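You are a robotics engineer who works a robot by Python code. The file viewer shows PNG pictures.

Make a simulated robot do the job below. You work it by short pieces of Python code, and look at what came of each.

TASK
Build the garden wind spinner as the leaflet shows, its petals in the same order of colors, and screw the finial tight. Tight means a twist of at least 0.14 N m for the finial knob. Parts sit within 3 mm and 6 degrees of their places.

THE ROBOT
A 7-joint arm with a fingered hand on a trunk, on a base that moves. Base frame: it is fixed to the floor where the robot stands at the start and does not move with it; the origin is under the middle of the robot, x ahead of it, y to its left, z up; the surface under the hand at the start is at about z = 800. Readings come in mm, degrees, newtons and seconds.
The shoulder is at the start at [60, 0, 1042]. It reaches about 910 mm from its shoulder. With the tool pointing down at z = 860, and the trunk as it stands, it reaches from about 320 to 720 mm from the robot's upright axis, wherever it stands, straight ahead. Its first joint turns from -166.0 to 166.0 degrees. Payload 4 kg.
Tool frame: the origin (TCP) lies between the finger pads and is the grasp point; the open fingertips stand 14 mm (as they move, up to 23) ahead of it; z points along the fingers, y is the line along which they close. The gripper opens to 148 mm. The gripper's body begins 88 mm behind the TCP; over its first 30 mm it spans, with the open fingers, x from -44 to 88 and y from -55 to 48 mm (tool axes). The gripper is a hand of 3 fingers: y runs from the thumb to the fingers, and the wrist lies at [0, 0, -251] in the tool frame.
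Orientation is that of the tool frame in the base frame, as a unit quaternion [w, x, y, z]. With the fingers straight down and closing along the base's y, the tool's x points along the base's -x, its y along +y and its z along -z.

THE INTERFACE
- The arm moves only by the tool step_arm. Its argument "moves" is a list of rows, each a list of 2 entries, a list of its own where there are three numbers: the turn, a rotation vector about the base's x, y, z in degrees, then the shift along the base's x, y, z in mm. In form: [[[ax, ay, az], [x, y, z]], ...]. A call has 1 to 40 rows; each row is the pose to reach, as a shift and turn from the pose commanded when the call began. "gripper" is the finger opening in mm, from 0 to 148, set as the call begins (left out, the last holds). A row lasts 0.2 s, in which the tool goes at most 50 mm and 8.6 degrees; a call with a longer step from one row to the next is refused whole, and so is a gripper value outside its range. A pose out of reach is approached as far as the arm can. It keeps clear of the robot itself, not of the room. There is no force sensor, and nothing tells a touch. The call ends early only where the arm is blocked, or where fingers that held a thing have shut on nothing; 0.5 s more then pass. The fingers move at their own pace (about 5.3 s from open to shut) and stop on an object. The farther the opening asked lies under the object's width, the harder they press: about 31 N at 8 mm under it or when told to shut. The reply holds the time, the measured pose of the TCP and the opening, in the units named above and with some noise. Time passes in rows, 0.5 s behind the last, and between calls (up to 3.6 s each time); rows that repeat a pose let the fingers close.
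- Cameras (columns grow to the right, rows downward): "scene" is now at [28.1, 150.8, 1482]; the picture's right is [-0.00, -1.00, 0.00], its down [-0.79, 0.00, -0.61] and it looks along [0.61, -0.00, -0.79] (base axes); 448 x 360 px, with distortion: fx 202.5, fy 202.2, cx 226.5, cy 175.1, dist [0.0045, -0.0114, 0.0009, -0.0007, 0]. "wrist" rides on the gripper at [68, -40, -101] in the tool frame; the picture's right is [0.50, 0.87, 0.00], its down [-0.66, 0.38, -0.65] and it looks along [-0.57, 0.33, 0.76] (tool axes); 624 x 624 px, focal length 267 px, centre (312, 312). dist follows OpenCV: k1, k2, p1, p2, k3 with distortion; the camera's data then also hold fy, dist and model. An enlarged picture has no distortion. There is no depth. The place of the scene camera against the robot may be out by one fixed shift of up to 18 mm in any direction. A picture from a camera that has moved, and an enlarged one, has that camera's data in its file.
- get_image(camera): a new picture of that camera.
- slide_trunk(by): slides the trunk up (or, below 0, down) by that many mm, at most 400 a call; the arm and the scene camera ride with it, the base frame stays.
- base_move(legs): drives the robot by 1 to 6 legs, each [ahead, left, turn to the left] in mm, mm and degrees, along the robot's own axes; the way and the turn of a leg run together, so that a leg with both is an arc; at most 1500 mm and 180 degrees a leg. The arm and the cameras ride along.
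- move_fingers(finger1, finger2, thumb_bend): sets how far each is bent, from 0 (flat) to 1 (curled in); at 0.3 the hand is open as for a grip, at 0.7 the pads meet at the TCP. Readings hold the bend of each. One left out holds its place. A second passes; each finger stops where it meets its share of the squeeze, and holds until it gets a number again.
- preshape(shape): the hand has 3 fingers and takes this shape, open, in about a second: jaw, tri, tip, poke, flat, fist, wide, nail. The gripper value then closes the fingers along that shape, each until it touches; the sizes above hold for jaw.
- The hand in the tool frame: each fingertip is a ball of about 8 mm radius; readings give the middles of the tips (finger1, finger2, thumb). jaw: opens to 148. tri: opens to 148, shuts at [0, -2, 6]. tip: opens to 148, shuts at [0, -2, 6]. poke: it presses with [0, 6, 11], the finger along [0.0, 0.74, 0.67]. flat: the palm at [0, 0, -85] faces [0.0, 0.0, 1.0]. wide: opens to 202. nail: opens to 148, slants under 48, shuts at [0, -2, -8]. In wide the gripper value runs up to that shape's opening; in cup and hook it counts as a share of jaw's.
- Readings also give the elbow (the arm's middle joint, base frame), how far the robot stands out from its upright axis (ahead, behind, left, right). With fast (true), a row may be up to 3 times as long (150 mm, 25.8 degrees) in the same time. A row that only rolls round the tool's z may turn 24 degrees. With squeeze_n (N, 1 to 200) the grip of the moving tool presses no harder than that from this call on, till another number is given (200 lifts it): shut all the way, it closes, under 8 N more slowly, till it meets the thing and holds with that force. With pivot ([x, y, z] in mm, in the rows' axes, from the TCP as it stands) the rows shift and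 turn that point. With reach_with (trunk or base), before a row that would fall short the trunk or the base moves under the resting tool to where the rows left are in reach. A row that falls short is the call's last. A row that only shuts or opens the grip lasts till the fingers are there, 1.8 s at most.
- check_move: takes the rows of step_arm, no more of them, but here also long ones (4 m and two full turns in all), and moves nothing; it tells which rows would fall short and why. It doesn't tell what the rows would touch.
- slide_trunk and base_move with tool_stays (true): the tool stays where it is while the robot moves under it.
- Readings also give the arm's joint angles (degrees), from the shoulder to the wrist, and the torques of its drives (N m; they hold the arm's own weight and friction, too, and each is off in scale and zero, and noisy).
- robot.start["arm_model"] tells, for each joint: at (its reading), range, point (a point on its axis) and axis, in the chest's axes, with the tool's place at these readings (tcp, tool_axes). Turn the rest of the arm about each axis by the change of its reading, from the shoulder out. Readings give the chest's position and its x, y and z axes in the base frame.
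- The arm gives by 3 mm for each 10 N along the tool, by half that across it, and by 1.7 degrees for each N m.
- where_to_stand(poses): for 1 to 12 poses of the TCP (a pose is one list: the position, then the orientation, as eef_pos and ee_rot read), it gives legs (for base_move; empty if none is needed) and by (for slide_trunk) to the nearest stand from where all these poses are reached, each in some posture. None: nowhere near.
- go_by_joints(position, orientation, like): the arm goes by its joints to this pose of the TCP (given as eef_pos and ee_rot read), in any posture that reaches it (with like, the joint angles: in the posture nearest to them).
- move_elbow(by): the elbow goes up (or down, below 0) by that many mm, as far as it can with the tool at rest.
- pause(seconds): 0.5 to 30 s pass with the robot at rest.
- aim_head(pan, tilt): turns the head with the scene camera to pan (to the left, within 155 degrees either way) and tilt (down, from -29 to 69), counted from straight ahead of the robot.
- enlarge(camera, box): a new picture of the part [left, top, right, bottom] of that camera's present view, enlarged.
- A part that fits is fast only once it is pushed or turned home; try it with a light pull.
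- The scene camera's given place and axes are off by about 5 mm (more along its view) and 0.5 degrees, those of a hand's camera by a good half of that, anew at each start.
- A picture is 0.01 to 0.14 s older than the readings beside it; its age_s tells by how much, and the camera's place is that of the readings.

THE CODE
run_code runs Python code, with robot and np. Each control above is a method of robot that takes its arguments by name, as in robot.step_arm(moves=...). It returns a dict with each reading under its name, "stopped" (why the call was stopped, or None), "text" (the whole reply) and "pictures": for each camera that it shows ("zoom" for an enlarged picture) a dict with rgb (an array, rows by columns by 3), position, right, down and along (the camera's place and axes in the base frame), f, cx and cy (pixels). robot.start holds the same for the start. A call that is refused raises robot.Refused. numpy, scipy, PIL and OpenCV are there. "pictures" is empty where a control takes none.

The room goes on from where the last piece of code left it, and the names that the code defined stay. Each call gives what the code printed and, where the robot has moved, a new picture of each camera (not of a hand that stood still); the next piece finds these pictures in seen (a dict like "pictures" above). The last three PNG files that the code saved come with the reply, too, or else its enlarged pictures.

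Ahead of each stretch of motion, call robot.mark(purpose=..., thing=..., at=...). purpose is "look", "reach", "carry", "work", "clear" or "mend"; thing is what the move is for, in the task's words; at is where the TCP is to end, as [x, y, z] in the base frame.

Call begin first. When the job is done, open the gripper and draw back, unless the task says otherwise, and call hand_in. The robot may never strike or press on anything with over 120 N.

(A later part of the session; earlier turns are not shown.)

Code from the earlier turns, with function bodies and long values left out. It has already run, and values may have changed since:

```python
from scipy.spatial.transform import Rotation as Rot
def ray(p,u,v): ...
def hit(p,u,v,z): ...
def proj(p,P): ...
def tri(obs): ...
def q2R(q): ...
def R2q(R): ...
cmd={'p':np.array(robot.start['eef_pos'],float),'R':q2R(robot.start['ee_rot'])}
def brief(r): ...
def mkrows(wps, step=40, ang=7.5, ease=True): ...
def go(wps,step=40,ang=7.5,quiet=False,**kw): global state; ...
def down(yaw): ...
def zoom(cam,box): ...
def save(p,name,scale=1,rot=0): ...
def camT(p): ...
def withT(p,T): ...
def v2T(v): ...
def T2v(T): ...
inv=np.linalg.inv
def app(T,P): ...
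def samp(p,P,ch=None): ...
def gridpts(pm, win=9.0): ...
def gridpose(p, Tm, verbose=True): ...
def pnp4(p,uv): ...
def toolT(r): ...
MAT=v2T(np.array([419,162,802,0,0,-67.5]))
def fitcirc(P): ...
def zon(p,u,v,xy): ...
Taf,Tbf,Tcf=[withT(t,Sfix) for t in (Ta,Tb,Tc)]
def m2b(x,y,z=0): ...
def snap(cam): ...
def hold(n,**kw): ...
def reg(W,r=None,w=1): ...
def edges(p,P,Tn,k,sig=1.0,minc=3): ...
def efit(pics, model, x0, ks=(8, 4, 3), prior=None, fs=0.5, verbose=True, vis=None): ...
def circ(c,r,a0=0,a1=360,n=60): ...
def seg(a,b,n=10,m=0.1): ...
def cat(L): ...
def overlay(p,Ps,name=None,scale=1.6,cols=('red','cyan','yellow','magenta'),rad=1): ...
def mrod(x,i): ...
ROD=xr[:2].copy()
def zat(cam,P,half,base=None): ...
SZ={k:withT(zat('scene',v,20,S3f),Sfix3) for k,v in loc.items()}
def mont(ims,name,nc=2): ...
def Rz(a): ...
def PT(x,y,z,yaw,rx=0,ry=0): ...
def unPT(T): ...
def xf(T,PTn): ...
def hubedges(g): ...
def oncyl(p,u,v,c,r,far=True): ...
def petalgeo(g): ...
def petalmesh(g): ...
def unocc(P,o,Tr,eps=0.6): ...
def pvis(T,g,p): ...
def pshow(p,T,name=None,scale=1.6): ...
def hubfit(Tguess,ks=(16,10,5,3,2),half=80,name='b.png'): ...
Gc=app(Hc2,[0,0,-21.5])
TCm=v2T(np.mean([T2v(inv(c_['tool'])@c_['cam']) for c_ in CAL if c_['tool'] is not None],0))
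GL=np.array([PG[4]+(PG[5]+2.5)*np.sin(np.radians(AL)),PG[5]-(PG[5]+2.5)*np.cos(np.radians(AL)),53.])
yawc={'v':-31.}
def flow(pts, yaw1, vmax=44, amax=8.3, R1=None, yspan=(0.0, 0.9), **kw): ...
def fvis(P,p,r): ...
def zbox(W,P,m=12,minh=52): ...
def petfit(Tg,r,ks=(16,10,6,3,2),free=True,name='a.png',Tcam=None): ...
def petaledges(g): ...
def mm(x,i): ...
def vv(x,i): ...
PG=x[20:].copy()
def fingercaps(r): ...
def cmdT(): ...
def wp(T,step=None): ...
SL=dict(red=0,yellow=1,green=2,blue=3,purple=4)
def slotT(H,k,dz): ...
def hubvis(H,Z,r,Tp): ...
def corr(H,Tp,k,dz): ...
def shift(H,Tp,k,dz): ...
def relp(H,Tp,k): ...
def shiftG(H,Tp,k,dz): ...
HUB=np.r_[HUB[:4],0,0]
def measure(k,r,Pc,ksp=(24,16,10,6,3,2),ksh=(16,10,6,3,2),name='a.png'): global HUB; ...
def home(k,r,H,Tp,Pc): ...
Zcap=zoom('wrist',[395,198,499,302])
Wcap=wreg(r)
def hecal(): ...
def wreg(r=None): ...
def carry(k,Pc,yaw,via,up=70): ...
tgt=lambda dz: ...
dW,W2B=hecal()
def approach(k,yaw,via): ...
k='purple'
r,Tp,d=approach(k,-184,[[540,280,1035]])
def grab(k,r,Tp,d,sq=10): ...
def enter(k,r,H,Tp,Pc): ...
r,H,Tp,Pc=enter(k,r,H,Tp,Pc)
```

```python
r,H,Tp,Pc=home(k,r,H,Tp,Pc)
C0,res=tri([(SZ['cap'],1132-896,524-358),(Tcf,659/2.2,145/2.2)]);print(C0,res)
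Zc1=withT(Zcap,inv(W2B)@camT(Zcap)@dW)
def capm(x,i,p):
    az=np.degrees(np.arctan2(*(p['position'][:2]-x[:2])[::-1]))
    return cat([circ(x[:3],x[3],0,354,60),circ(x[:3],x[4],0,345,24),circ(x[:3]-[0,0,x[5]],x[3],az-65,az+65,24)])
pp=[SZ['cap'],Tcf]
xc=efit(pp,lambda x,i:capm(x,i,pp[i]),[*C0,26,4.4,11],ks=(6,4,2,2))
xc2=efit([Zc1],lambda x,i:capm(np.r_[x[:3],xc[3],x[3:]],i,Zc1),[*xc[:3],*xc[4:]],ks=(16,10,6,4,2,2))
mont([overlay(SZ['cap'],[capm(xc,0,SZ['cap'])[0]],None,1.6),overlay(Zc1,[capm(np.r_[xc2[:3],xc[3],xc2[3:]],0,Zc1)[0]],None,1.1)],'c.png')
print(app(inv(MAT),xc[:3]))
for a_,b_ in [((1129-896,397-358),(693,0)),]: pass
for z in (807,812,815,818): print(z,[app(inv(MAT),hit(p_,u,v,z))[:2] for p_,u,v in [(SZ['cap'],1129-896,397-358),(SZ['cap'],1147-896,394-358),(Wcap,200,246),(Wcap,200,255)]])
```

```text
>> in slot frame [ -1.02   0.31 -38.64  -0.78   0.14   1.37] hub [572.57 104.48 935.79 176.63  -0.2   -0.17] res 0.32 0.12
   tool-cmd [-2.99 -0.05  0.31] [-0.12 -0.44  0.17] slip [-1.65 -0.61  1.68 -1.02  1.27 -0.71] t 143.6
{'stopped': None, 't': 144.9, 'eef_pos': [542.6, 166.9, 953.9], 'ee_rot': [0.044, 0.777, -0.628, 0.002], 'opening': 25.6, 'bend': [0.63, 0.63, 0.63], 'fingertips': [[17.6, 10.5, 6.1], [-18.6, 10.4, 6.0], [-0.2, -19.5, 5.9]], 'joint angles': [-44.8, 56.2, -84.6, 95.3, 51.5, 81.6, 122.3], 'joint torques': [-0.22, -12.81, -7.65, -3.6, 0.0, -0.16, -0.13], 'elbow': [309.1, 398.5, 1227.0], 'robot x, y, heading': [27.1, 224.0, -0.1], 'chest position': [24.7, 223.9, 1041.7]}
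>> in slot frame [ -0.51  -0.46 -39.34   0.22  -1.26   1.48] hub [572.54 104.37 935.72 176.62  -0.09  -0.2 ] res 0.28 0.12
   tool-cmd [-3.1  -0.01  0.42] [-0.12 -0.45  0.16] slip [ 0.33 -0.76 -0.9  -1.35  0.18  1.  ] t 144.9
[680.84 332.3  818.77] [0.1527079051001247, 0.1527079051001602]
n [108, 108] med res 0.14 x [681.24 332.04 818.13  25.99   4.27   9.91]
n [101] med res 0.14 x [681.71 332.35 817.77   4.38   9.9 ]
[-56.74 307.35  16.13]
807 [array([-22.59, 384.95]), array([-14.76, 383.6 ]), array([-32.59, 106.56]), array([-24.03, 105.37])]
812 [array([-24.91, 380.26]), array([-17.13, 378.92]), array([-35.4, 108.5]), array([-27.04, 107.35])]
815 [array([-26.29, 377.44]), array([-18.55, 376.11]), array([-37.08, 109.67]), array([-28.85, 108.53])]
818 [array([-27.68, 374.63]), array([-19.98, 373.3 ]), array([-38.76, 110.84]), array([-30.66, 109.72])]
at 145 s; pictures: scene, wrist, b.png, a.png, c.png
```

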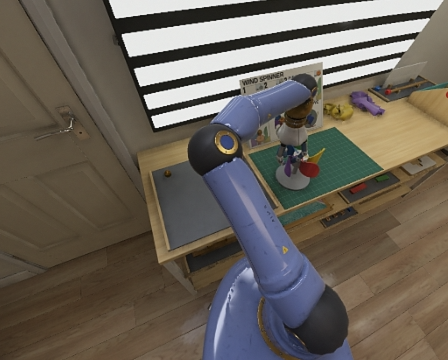

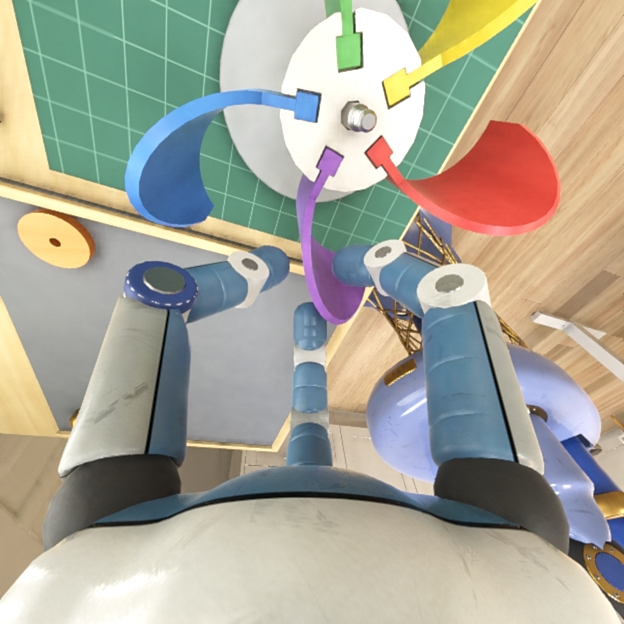

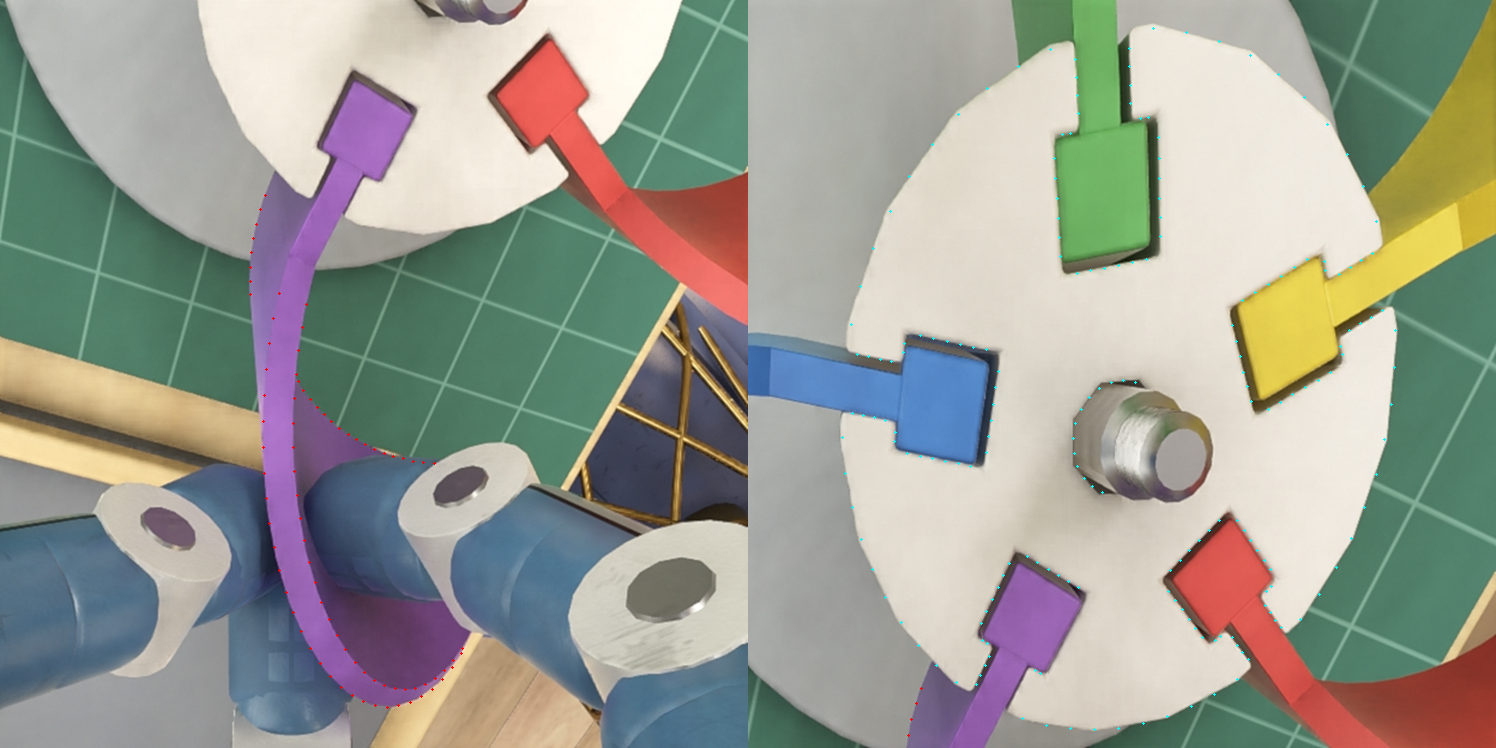

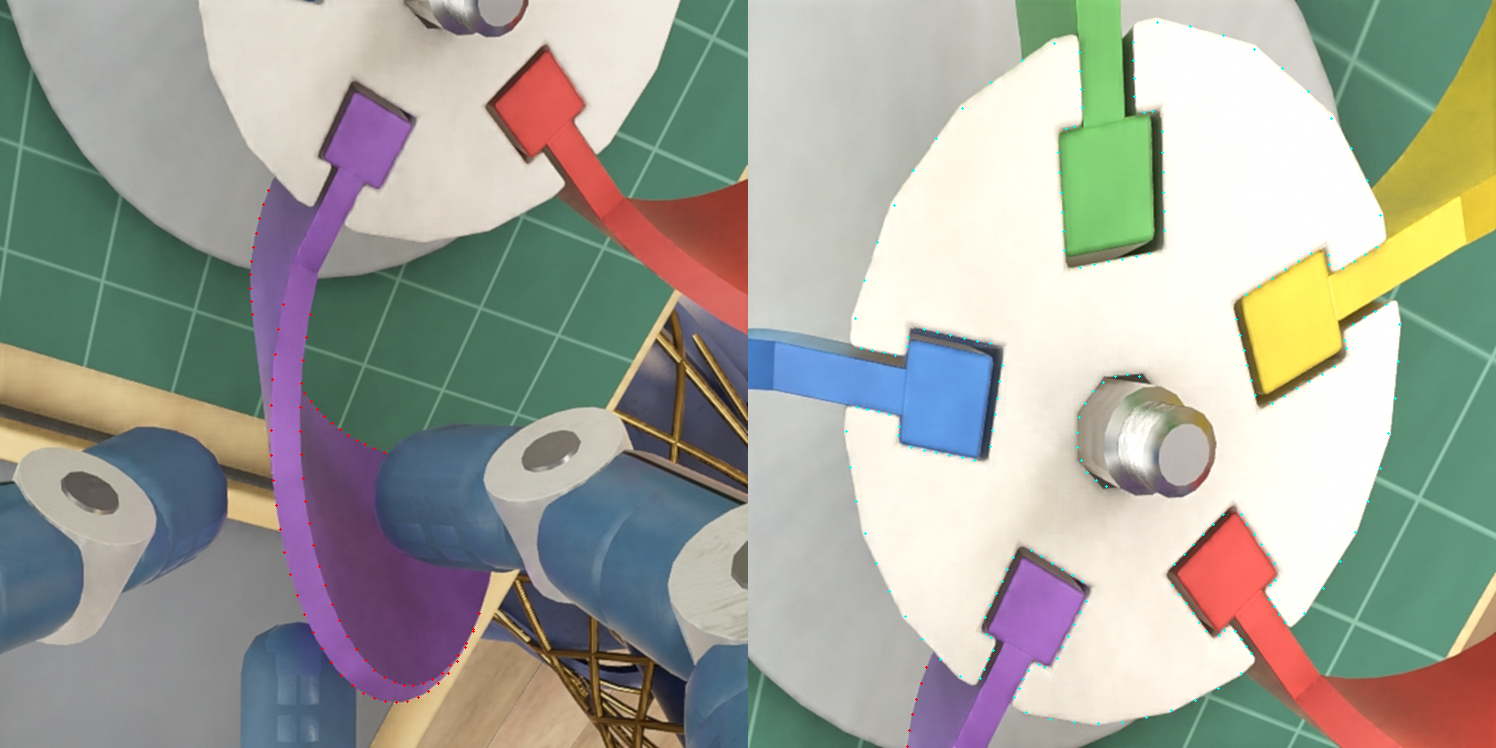

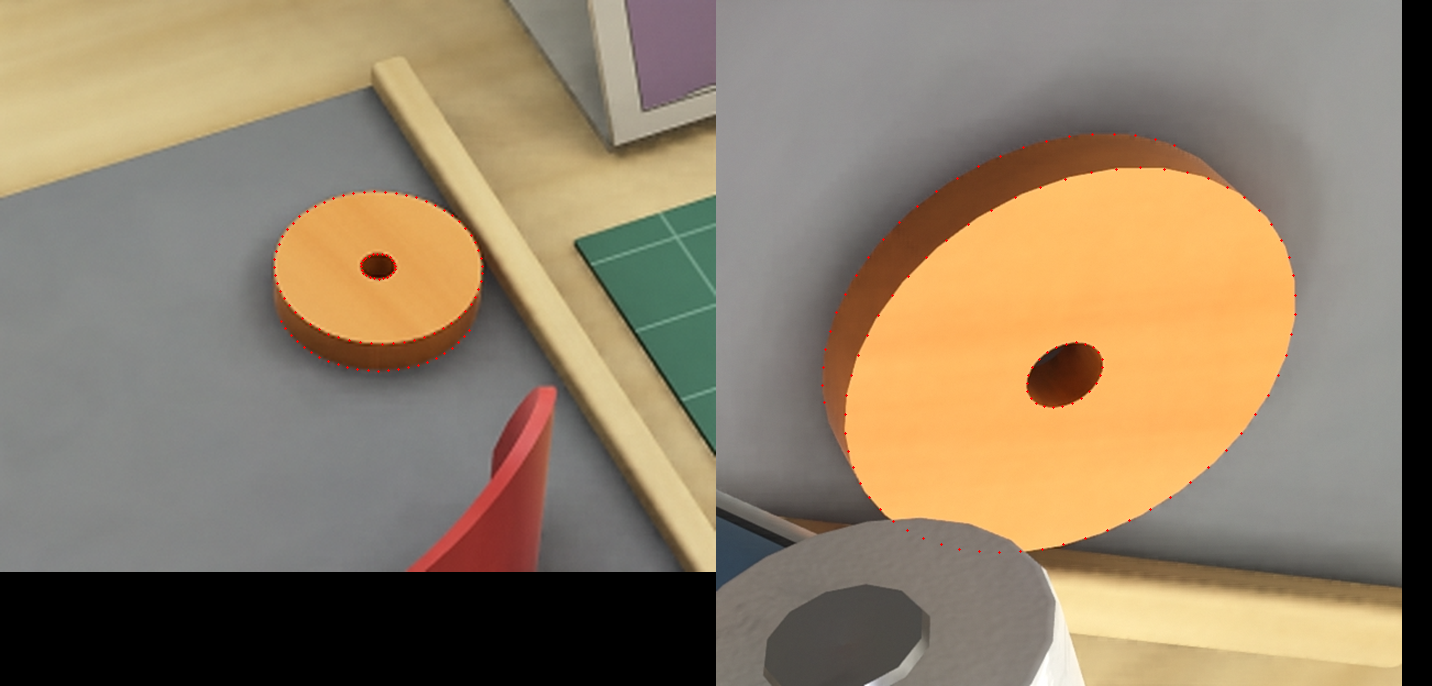

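```python
Wp=wreg(r);Zr=withT(zoom('wrist',[0,170,130,300]),camT(Wp));save(Zr,'a.png',1.5)
Sr_=SZ['cap']
for z in (808,811,814,817): print(z,[round(float(app(inv(MAT),hit(p_,u,v,z))[0]),1) for p_,u,v in [(Sr_,377/1.6,64/1.6),(Sr_,403/1.6,58/1.6),(Sr_,690/1.6,570/1.6),(Zc1,(1380-716)/1.1,585/1.1),(Zc1,(1380-716)/1.1,622/1.1),(Zc1,(1380-716)/1.1,667/1.1)]])
H=PT(*HUB);cur=petalgeo(PG)[5];s=np.linspace(0,1,80)
top=np.concatenate([cur(s,sd,1)-[0,0,dz] for sd in (1,-1) for dz in (0,3,6,10,15)])
PTS=np.concatenate([app(slotT(H,k_,-39.4)@PT(-0.6,-0.5,0,0,-1.3,1.5),top) for k_ in SL])-[*HUB[:2],0]
def clearance(psi,ztip,rt):
    f=np.clip((rt-10)/70,0,1);m=99
    for a in (30,150,270):
        d=np.array([np.cos(np.radians(psi+a)),np.sin(np.radians(psi+a)),0]);z=np.array([0,0,1.])
        t=rt*d+ztip*z;j2=t+(16.5-9*f)*d+(11+7*f)*z;j1=j2+(15-30*f)*d+31*z
        for A_,B_,ra,rb in [(t,j2,8.5,10.5),(j2,j1,10.5,11)]:
            for u in np.linspace(0,1,10): m=min(m,(np.linalg.norm(PTS-(A_+(B_-A_)*u),axis=1)-(ra+(rb-ra)*u)).min())
    return m
for zt in (944,947,950,953):
    print(zt,[(ps,round(clearance(ps,zt,33),1),round(clearance(ps,zt,37),1)) for ps in range(-96,-72,2)])
```

```text
grid n 19 rms px 0.075
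808 [-22.3, -15.0, -25.2, -26.9, -20.9, -13.4]
811 [-23.7, -16.4, -26.6, -28.7, -22.8, -15.3]
814 [-25.1, -17.8, -28.0, -30.5, -24.7, -17.3]
817 [-26.5, -19.2, -29.3, -32.3, -26.6, -19.3]
944 [(-96, np.float64(-3.2), np.float64(-5.1)), (-94, np.float64(-3.9), np.float64(-5.8)), (-92, np.float64(-4.4), np.float64(-6.3)), (-90, np.float64(-4.6), np.float64(-6.7)), (-88, np.float64(-5.3), np.float64(-7.0)), (-86, np.float64(-5.5), np.float64(-7.7)), (-84, np.float64(-5.3), np.float64(-7.6)), (-82, np.float64(-4.6), np.float64(-6.7)), (-80, np.float64(-3.6), np.float64(-5.4)), (-78, np.float64(-2.3), np.float64(-3.8)), (-76, np.float64(-1.5), np.float64(-3.3)), (-74, np.float64(-2.2), np.float64(-4.2))]
947 [(-96, np.float64(-1.1), np.float64(-3.1)), (-94, np.float64(-1.7), np.float64(-3.6)), (-92, np.float64(-2.2), np.float64(-4.1)), (-90, np.float64(-2.5), np.float64(-4.5)), (-88, np.float64(-3.1), np.float64(-4.9)), (-86, np.float64(-3.5), np.float64(-5.5)), (-84, np.float64(-3.4), np.float64(-5.7)), (-82, np.float64(-3.0), np.float64(-5.3)), (-80, np.float64(-2.3), np.float64(-4.4)), (-78, np.float64(-1.3), np.float64(-3.2)), (-76, np.float64(-0.1), np.float64(-1.8)), (-74, np.float64(-0.2), np.float64(-2.2))]
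950 [(-96, np.float64(1.1), np.float64(-1.0)), (-94, np.float64(0.5), np.float64(-1.5)), (-92, np.float64(0.0), np.float64(-1.9)), (-90, np.float64(-0.3), np.float64(-2.2)), (-88, np.float64(-1.0), np.float64(-2.8)), (-86, np.float64(-1.3), np.float64(-3.3)), (-84, np.float64(-1.4), np.float64(-3.6)), (-82, np.float64(-1.2), np.float64(-3.5)), (-80, np.float64(-0.6), np.float64(-2.9)), (-78, np.float64(0.1), np.float64(-2.0)), (-76, np.float64(1.1), np.float64(-0.9)), (-74, np.float64(2.0), np.float64(-0.1))]
953 [(-96, np.float64(3.3), np.float64(1.2)), (-94, np.float64(2.8), np.float64(0.7)), (-92, np.float64(2.3), np.float64(0.3)), (-90, np.float64(1.8), np.float64(-0.1)), (-88, np.float64(1.2), np.float64(-0.6)), (-86, np.float64(0.8), np.float64(-1.1)), (-84, np.float64(0.7), np.float64(-1.4)), (-82, np.float64(0.8), np.float64(-1.4)), (-80, np.float64(1.2), np.float64(-1.1)), (-78, np.float64(1.7), np.float64(-0.5)), (-76, np.float64(2.5), np.float64(0.4)), (-74, np.float64(3.5), np.float64(1.5))]
at 145 s; pictures: a.png
```

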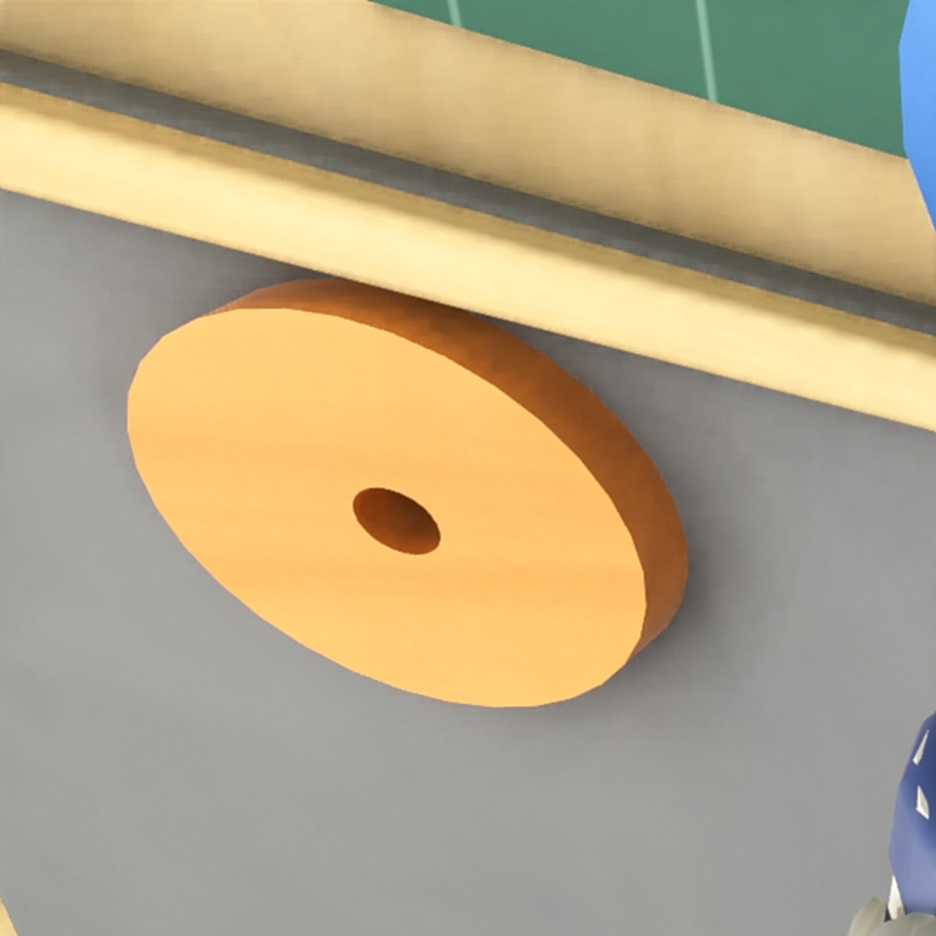

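```python
CAP=app(W2B,[681.4,332.2,818]);print(CAP)
robot.mark(purpose='reach',thing='cap',at=[float(CAP[0]),float(CAP[1]),823])
yawc['v']=-258
r=go([(cmd['p']+[0,0,42],None,21)],quiet=True)
r=flow([cmd['p']+[10,20,35],[640,290,1010],CAP+[0,0,90],CAP+[0,0,35]],-157.5,yspan=(0.0,0.88),gripper=64)
CR=np.array([26.0,4.35,10.0])
def capedges(T,p):
    o=app(inv(T),p['position']);az=np.degrees(np.arctan2(o[1],o[0]))
    return cat([circ([0,0,0],CR[0],0,357,120),circ([0,0,0],CR[1],0,345,24),circ([0,0,-CR[2]],CR[0],az-62,az+62,40)])
def capfit(Tg,r,ks=(32,24,16,10,6,3,2),Tcam=None,name='a.png',rod=False):
    W=snap('wrist')
    if Tcam is not None: W=withT(W,Tcam)
    E=capedges(Tg,W);Z=withT(zbox(W,app(Tg,E[0]),m=22),camT(W))
    mk=lambda x:Tg@v2T(np.r_[x,0])
    keep=np.ones(len(E[0]),bool)
    if rod: keep[120:144]=False
    v=lambda x,i:fvis(app(mk(x),E[0]),Z,r)&keep
    x=efit([Z],lambda x,i:xf(mk(x),E),np.zeros(5),ks=ks,vis=v,verbose=False)
    T=mk(x);print('cap',T[:3,3],'normal',np.degrees(T[:2,2]),'res',np.median(abs(efit.last.fun)),len(efit.last.fun))
    if name: overlay(Z,[app(T,E[0])[v(x,0)]],name)
    return T,Z
Tc=camT(snap('wrist'))
Tk,Z=capfit(Tc@inv(dW)@inv(Tc)@PT(*CAP,0),r)
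d=app(Tk,[0,0,-1.5])-app(camT(Z),Gc);print('to go',d)
```

```text
[683.2  334.46 819.02]
{'stopped': None, 't': 149.1, 'eef_pos': [681.0, 335.1, 854.7], 'ee_rot': [0.0, 0.981, 0.196, 0.001], 'opening': 64.0, 'bend': [0.53, 0.53, 0.53], 'fingertips': [[34.8, 20.1, 6.4], [-34.0, 20.0, 6.5], [-0.5, -40.0, 6.7]], 'joint angles': [-33.9, 65.5, -54.8, 59.8, 50.3, 75.7, 54.7], 'joint torques': [-0.46, -19.1, -5.81, -4.33, 0.16, -0.17, -0.19], 'elbow': [363.2, 380.1, 1161.0], 'robot x, y, heading': [27.1, 224.0, -0.1], 'chest position': [24.6, 222.8, 1040.9]}
cap [684.32 337.78 818.15] normal [-0.13  0.09] res 0.24913362679110024 184
to go [  0.72   0.47 -32.75]
at 149 s; pictures: scene, wrist, a.png
```

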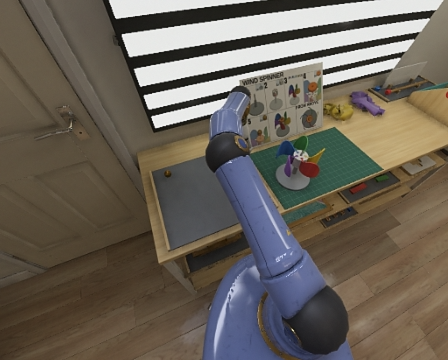

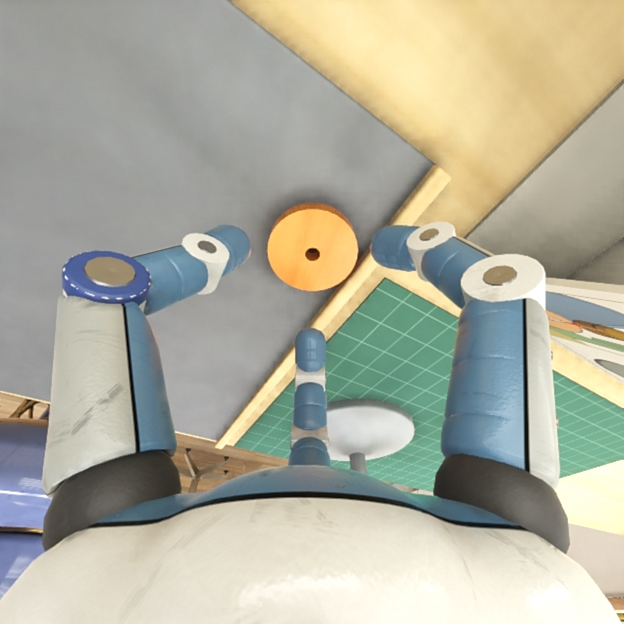

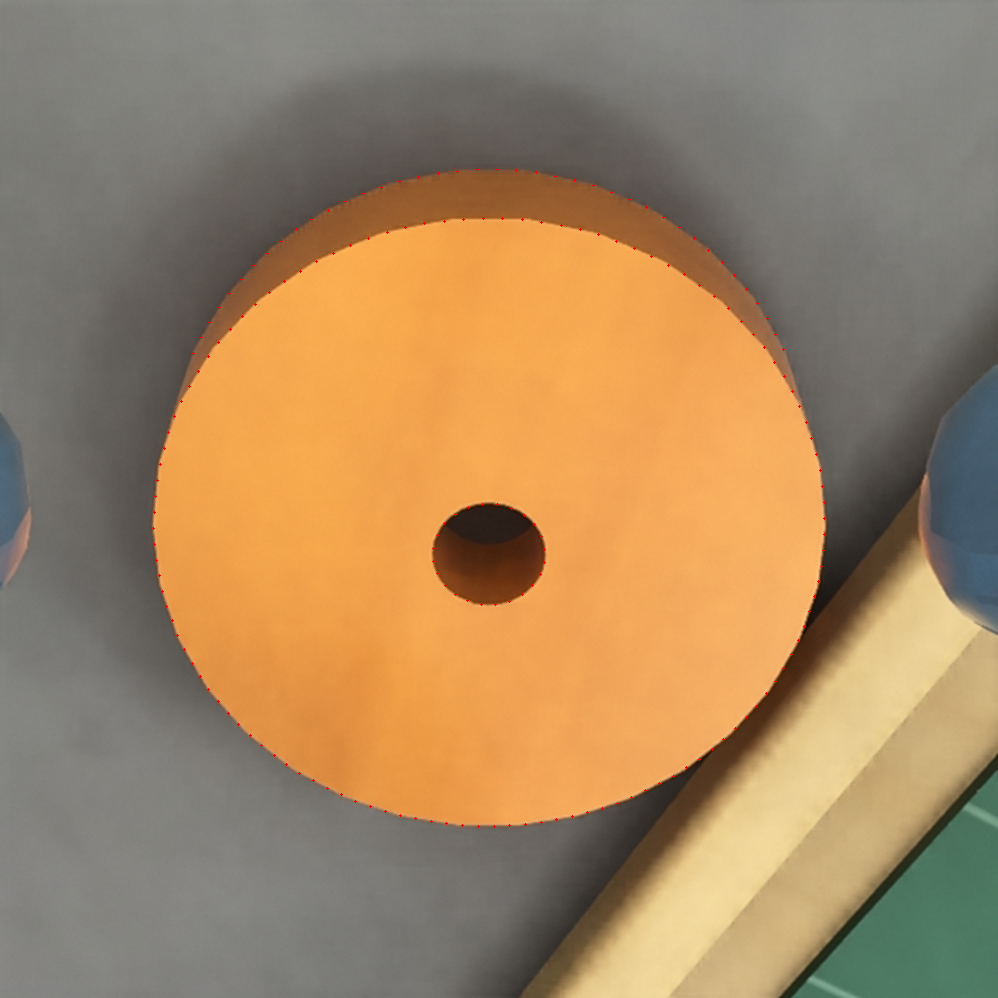

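```python
b=np.array([-0.383,0.924,0])*0.7
r=go([(cmd['p']+b+[d[0],d[1],-14],None,14),(cmd['p']+b+d+[0,0,6],None,13),(cmd['p']+b+d,None,3)])
Tk,Z=capfit(Tk,r);d=app(Tk,[0,0,-1.5])-app(camT(Z),Gc);print('to go',d,cmd['p'])
Zx=zoom('wrist',[200,190,420,410]);save(Zx,'b.png',1.5)
```

```text
{'stopped': None, 't': 150.2, 'eef_pos': [683.7, 337.1, 824.7], 'ee_rot': [0.0, 0.981, 0.196, 0.001], 'opening': 64.1, 'bend': [0.53, 0.53, 0.53], 'fingertips': [[34.8, 20.1, 6.4], [-34.0, 20.0, 6.5], [-0.5, -40.0, 6.7]], 'joint angles': [-33.7, 68.9, -54.9, 59.3, 52.7, 73.6, 54.3], 'joint torques': [-0.71, -17.19, -5.2, -3.79, 0.19, -0.26, -0.1], 'elbow': [367.2, 377.1, 1143.9], 'robot x, y, heading': [27.1, 224.0, -0.1], 'chest position': [24.6, 222.9, 1040.4]}
cap [685.11 337.45 818.24] normal [-0.03  0.39] res 0.23552819386874668 184
to go [-2.33 -1.13 -0.61] [683.66 335.58 821.28]
at 150 s; pictures: scene, wrist, a.png, b.png
```

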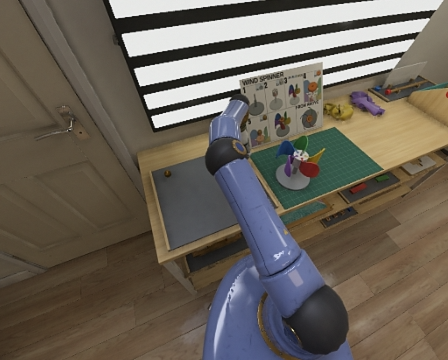

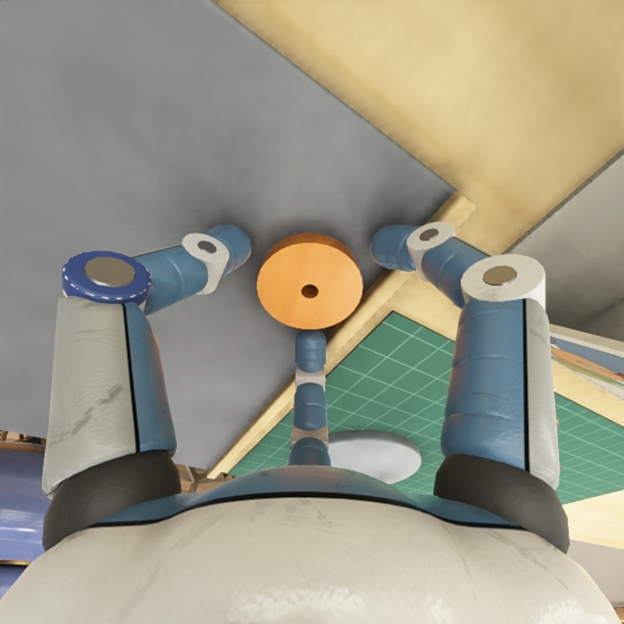

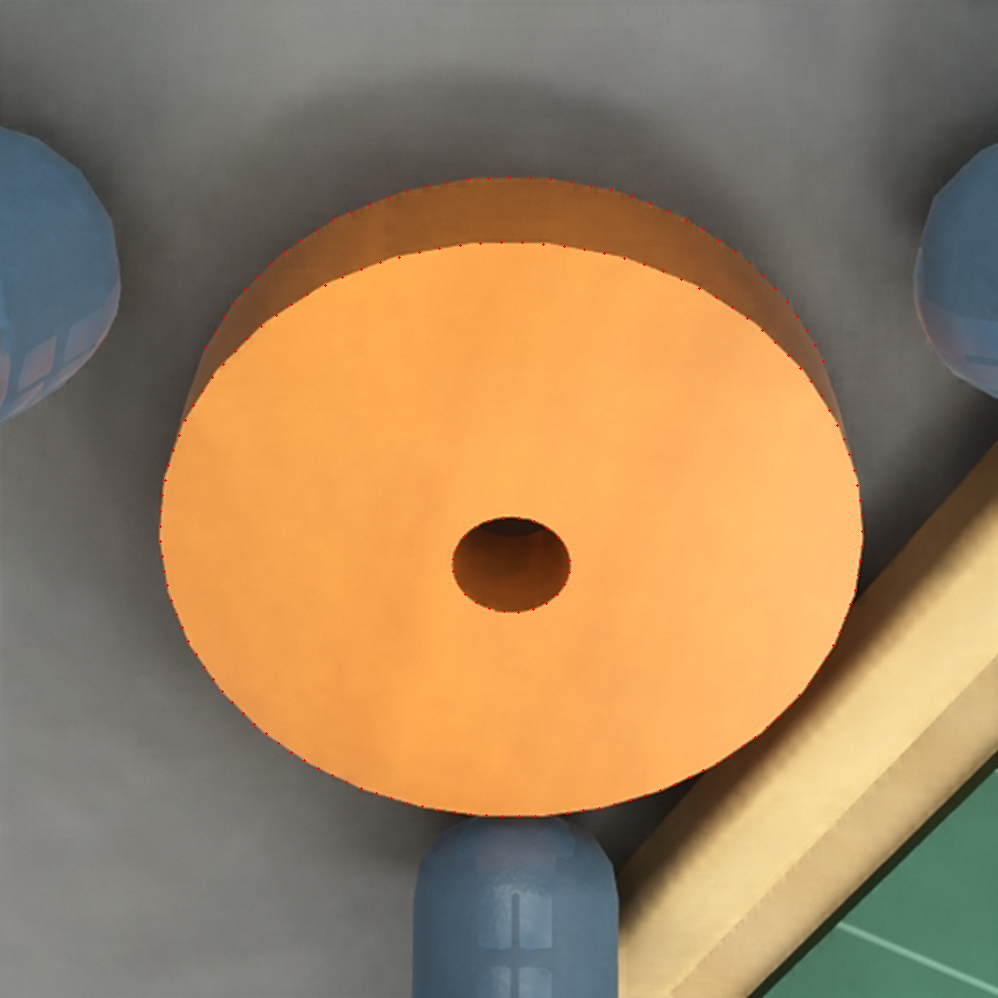

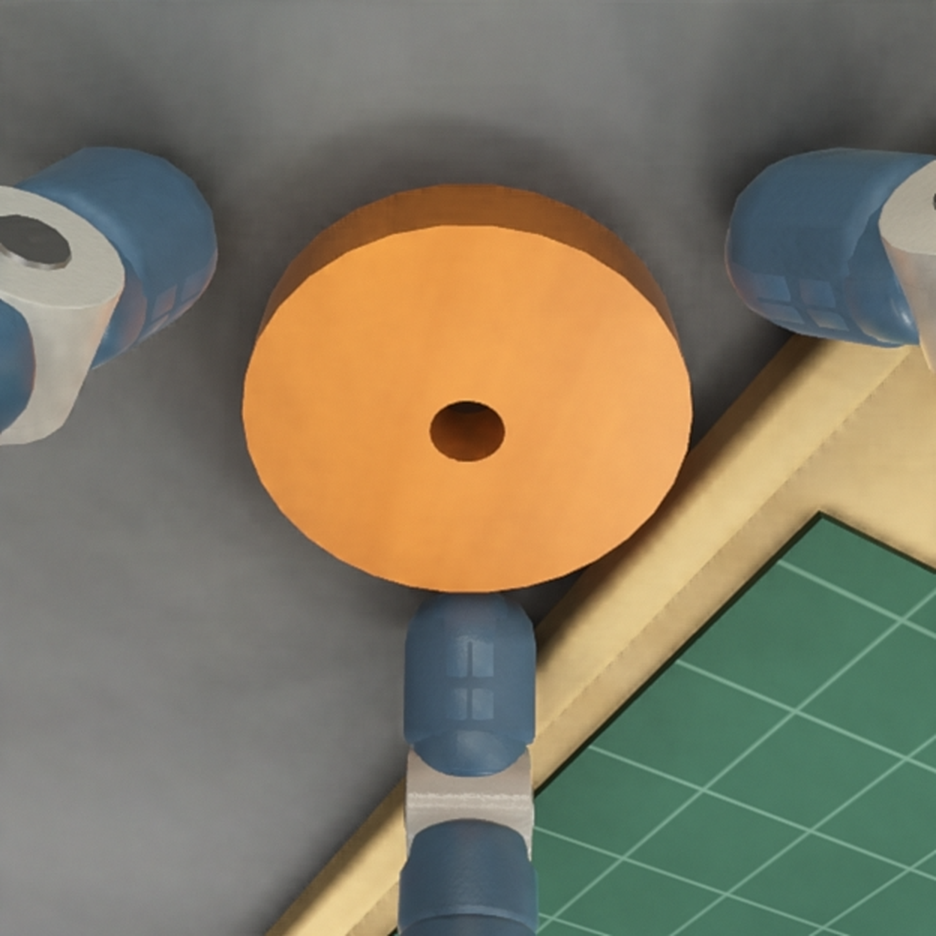

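```python
r=go([(cmd['p']+[-1.8,-0.9,0],None)]*5,gripper=0,squeeze_n=12)
Tk,Z=capfit(Tk,r,name=None);print('to go',app(Tk,[0,0,-1.5])-app(camT(Z),Gc));Kc=inv(camT(Z))@Tk
robot.mark(purpose='carry',thing='cap',at=[575,106,957])
r=go([(cmd['p']+[0,0,8],None,4),(cmd['p']+[0,0,24],None,8)])
Tk,Z=capfit(camT(snap('wrist'))@Kc,r);print('slip',T2v(inv(Kc)@inv(camT(Z))@Tk));Kc=inv(camT(Z))@Tk
```

```text
{'stopped': None, 't': 151.7, 'eef_pos': [683.3, 334.5, 822.7], 'ee_rot': [0.0, 0.981, 0.196, 0.001], 'opening': 45.0, 'bend': [0.59, 0.57, 0.59], 'fingertips': [[26.2, 13.2, 5.1], [-27.9, 16.7, 6.2], [-0.1, -27.4, 5.5]], 'joint angles': [-33.8, 68.8, -54.8, 59.8, 52.7, 73.4, 54.0], 'joint torques': [-0.25, -18.19, -5.81, -4.16, 0.14, -0.12, -0.13], 'elbow': [366.2, 380.2, 1143.2], 'robot x, y, heading': [27.1, 224.0, -0.1], 'chest position': [24.9, 223.3, 1041.5]}
cap [683.56 334.3  819.01] normal [-0.43 -0.68] res 0.2458872177654337 128
to go [-1.02 -1.79  0.2 ]
{'stopped': None, 't': 152.9, 'eef_pos': [683.2, 335.7, 845.4], 'ee_rot': [-0.001, 0.981, 0.196, 0.002], 'opening': 45.5, 'bend': [0.59, 0.57, 0.59], 'fingertips': [[23.9, 13.9, 5.0], [-29.0, 15.7, 5.8], [-0.1, -27.4, 5.5]], 'joint angles': [-33.9, 66.8, -55.3, 59.5, 51.5, 75.3, 54.5], 'joint torques': [0.14, -18.59, -5.99, -4.25, 0.1, -0.08, -0.14], 'elbow': [362.1, 375.9, 1153.8], 'robot x, y, heading': [27.1, 224.0, -0.1], 'chest position': [25.0, 223.3, 1041.5]}
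cap [682.48 335.05 839.49] normal [-0.56 -1.13] res 0.3124762886871265 126
slip [-0.77 -0.58  0.    0.45 -0.12  0.  ]
at 153 s; pictures: scene, wrist, a.png
```

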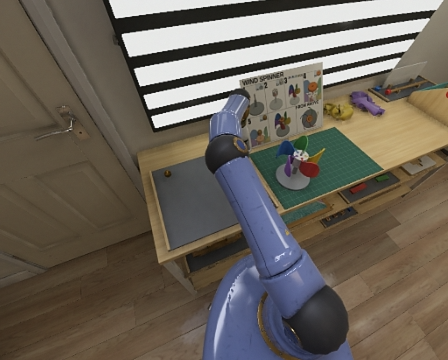

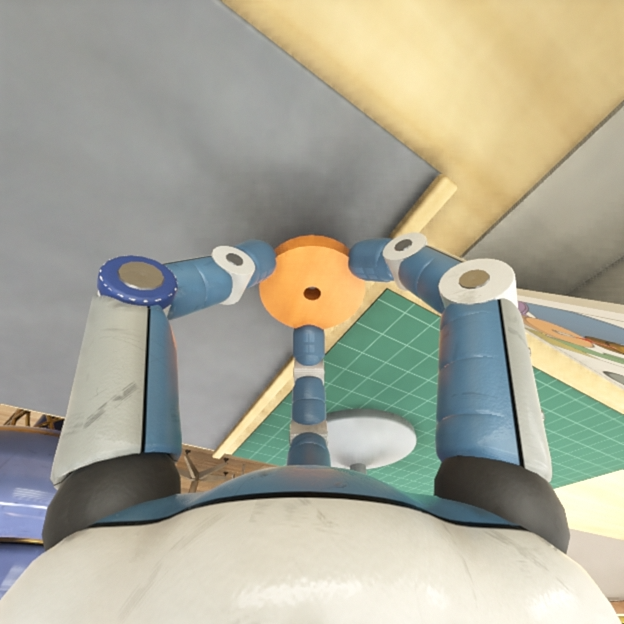

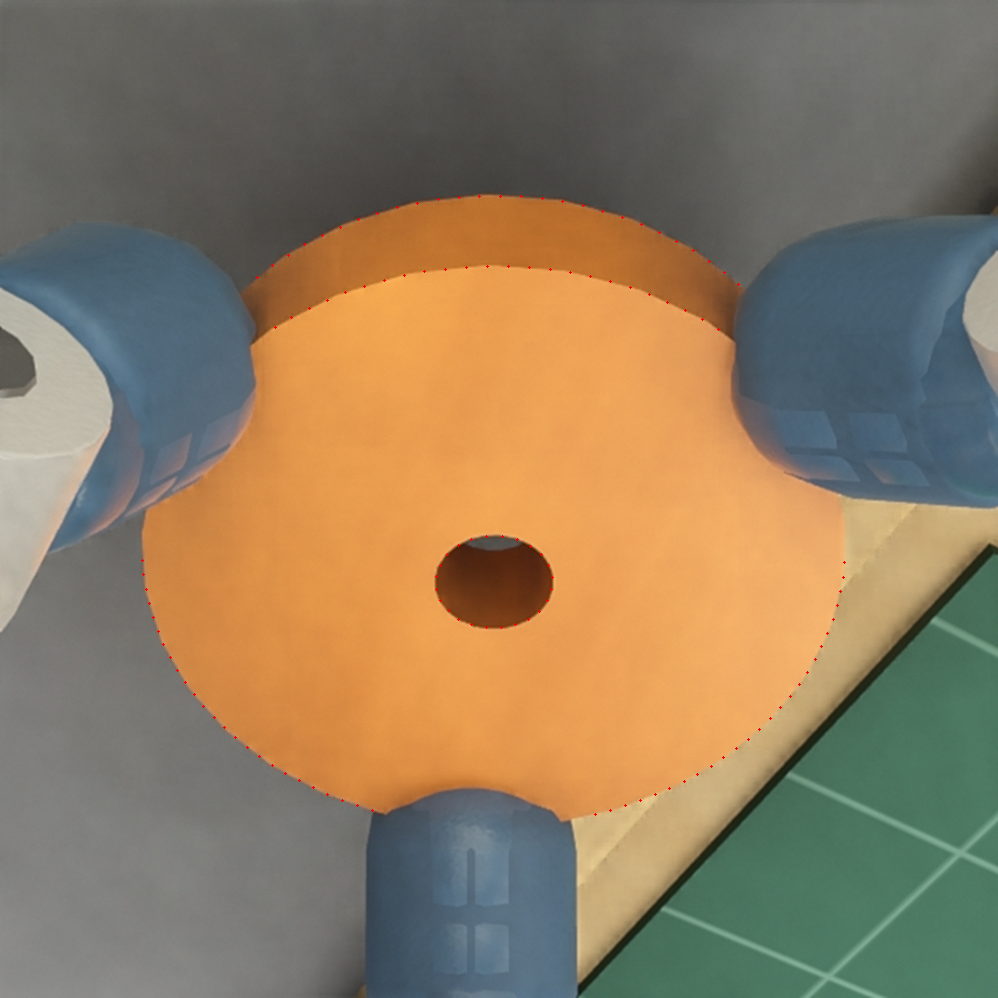

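```python
def capgoal(Kc,z,yaw):
    Kt=TCm@dW@Kc;R0=down(yaw);n=R0.apply(Kt[:3,2]);R1=Rot.from_rotvec(np.cross(n,[0,0,1]))*R0
    return app(W2B,[*ROD,z])-R1.apply(Kt[:3,3]),R1
p,R1=capgoal(Kc,975,-98);print(p)
r=flow([cmd['p']+[-5,-5,90],[640,260,1020],p+[0,5,45],p+[0,0,14],p],-98,R1=R1,vmax=36,yspan=(0.1,0.8))
Wf=wreg(r);Tk,Z=capfit(camT(Wf)@Kc,r,Tcam=camT(Wf),rod=True);print(wreg.n,'slip',T2v(inv(Kc)@inv(camT(Z))@Tk));Kc=inv(camT(Z))@Tk
print('bore bottom - rod',app(Tk,[0,0,-10])-[*ROD,959.5])
```

```text
[572.26 111.02 979.61]
{'stopped': None, 't': 156.0, 'eef_pos': [571.2, 112.1, 979.8], 'ee_rot': [0.01, 0.753, 0.658, 0.001], 'opening': 43.7, 'bend': [0.6, 0.57, 0.59], 'fingertips': [[23.1, 14.2, 4.4], [-28.5, 16.5, 5.5], [0.0, -24.9, 5.5]], 'joint angles': [-23.0, 37.0, -54.7, 86.5, 30.9, 71.5, -27.4], 'joint torques': [-0.67, -13.5, -5.21, -5.33, 0.03, -0.2, -0.11], 'elbow': [298.6, 284.8, 1298.2], 'robot x, y, heading': [27.1, 224.0, -0.1], 'chest position': [24.9, 223.3, 1041.9]}
grid n 61 rms px 0.169
cap [574.13 107.2  975.87] normal [-0.25 -0.23] res 0.2191088255612467 99
61 slip [ 0.73 -0.54 -0.09 -0.32 -0.06  0.  ]
bore bottom - rod [1.96 2.89 6.37]
at 156 s; pictures: scene, wrist, a.png
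```

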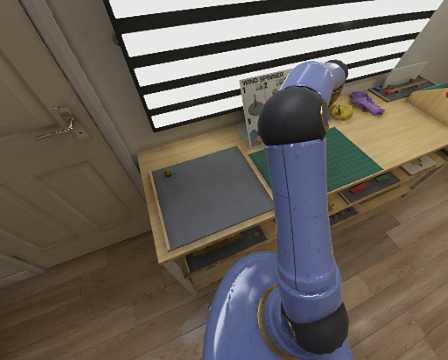

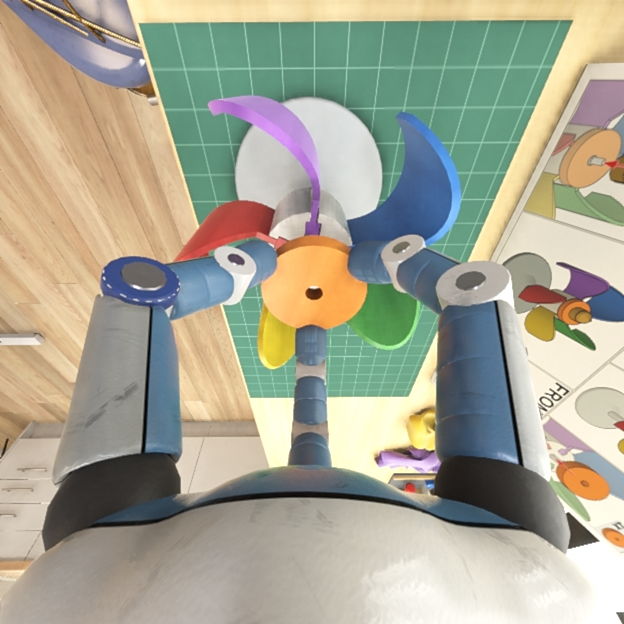

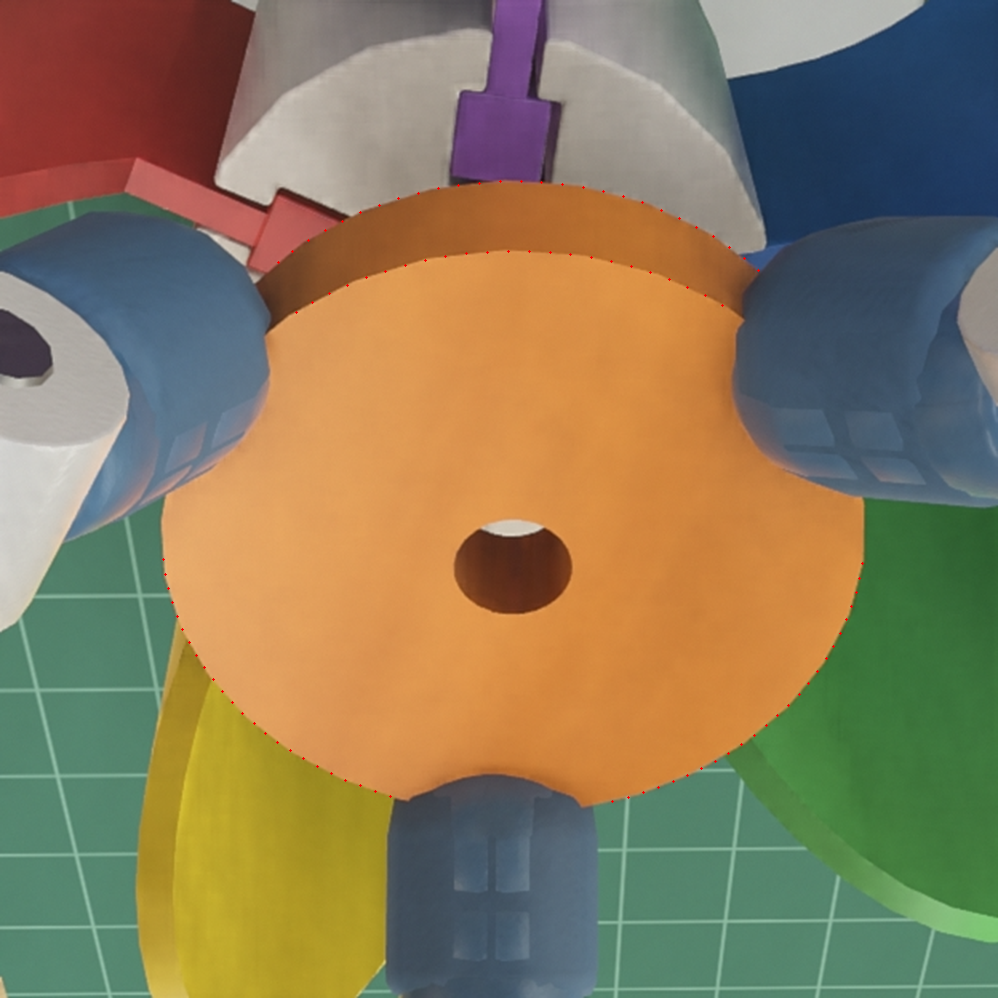

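```python
def capmeas(r,Kc,name='a.png'):
    Wf=wreg(r);Tk,Z=capfit(camT(Wf)@Kc,r,Tcam=camT(Wf),rod=True,name=name);print(wreg.n,'slip',T2v(inv(Kc)@inv(camT(Z))@Tk))
    e=app(Tk,[0,0,-10])-[*ROD,959.5];print('bore bottom - rod tip',e);return inv(camT(Z))@Tk,e
e=app(Tk,[0,0,-10])-[*ROD,959.5]
r=go([(cmd['p']-e+[0,0,4],None),(cmd['p']-e+[0,0,2],None)],quiet=True)
Kc,e=capmeas(r,Kc,'b.png')
if np.linalg.norm(e[:2])<1.6:
    r=go([(cmd['p']-e+[0,0,1],None),(cmd['p']-e+[0,0,-10.5],None,3)])
    Kc,e=capmeas(r,Kc)
```

```text
grid n 62 rms px 0.158
cap [571.31 102.99 971.24] normal [0.11 0.37] res 0.24215868398575363 101
62 slip [-0.3  -0.12 -0.04 -0.02  0.65  0.  ]
bore bottom - rod tip [-0.92 -1.43  1.74]
at 157 s; pictures: scene, wrist, b.png
```

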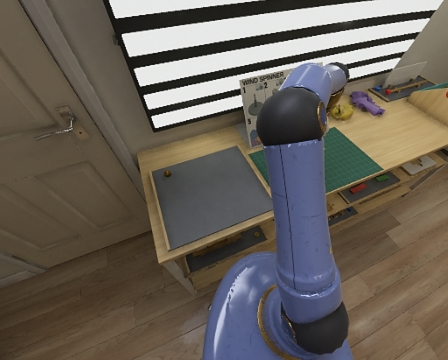

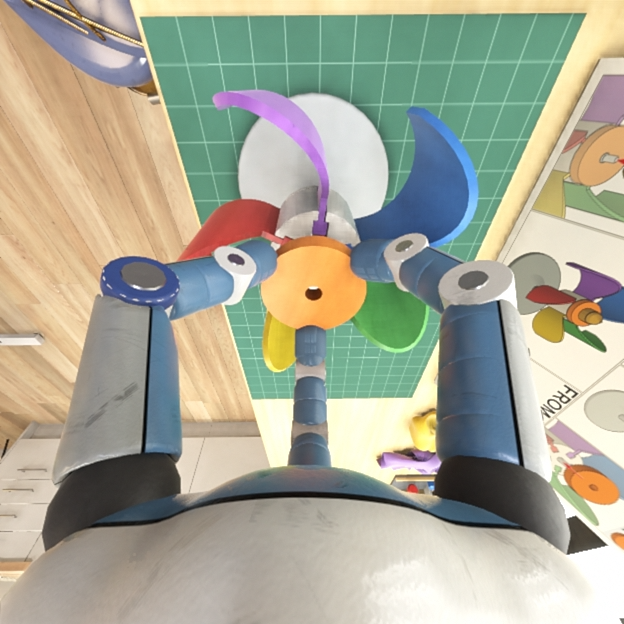

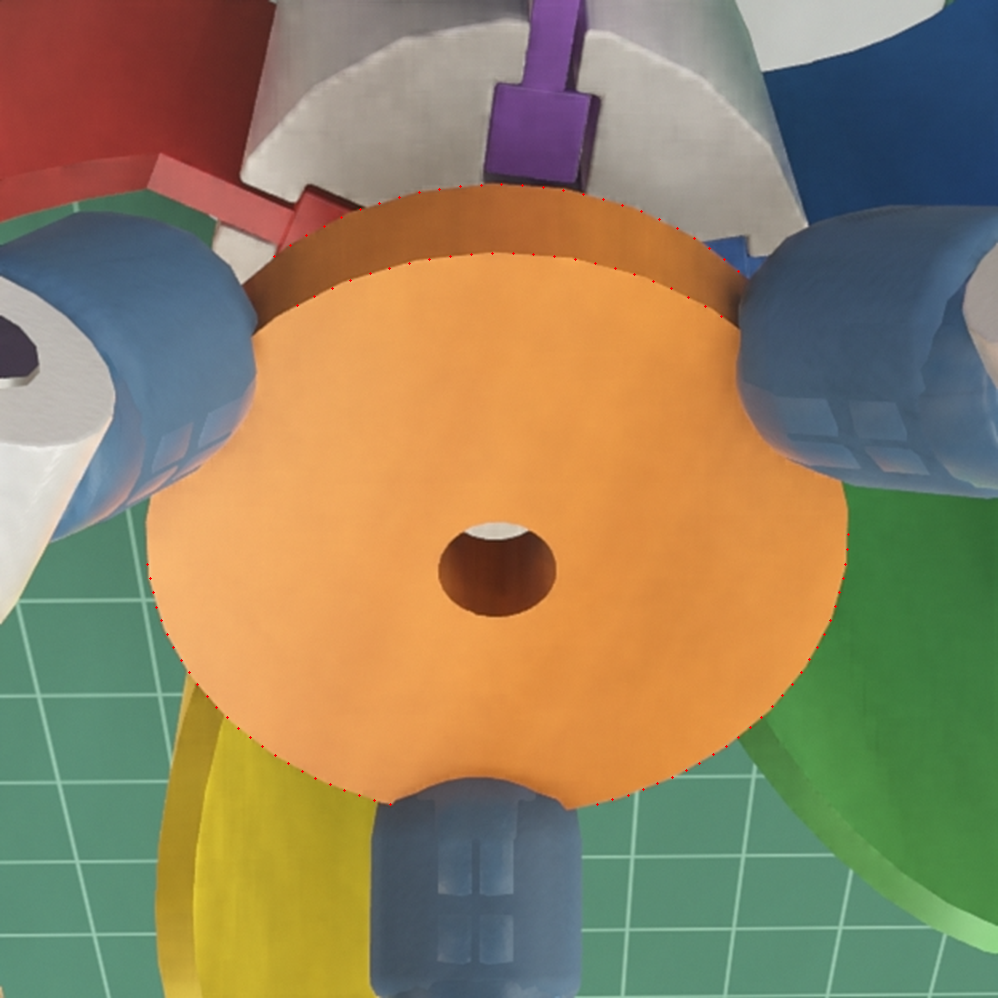

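```python
r=go([(cmd['p']-e+[0,0,1.3],None),(cmd['p']-e+[0,0,-10.5],None,3)])
Kc,e=capmeas(r,Kc)
```

```text
{'stopped': None, 't': 158.1, 'eef_pos': [570.3, 109.9, 963.5], 'ee_rot': [0.01, 0.754, 0.657, 0.002], 'opening': 44.6, 'bend': [0.59, 0.56, 0.59], 'fingertips': [[24.0, 15.1, 4.8], [-29.3, 17.4, 5.3], [0.0, -24.9, 5.5]], 'joint angles': [-23.3, 38.3, -55.3, 88.5, 32.7, 69.5, -29.1], 'joint torques': [-0.61, -13.07, -5.18, -5.23, 0.06, -0.15, -0.1], 'elbow': [305.8, 285.6, 1292.0], 'robot x, y, heading': [27.1, 224.0, -0.1], 'chest position': [24.9, 223.3, 1041.6]}
grid n 50 rms px 0.146
cap [572.2  104.16 959.8 ] normal [0.04 0.24] res 0.23217920082487598 100
50 slip [ 0.01 -0.08  0.06  0.04 -0.15 -0.  ]
bore bottom - rod tip [-0.02 -0.24 -9.7 ]
at 158 s; pictures: scene, wrist, a.png
```

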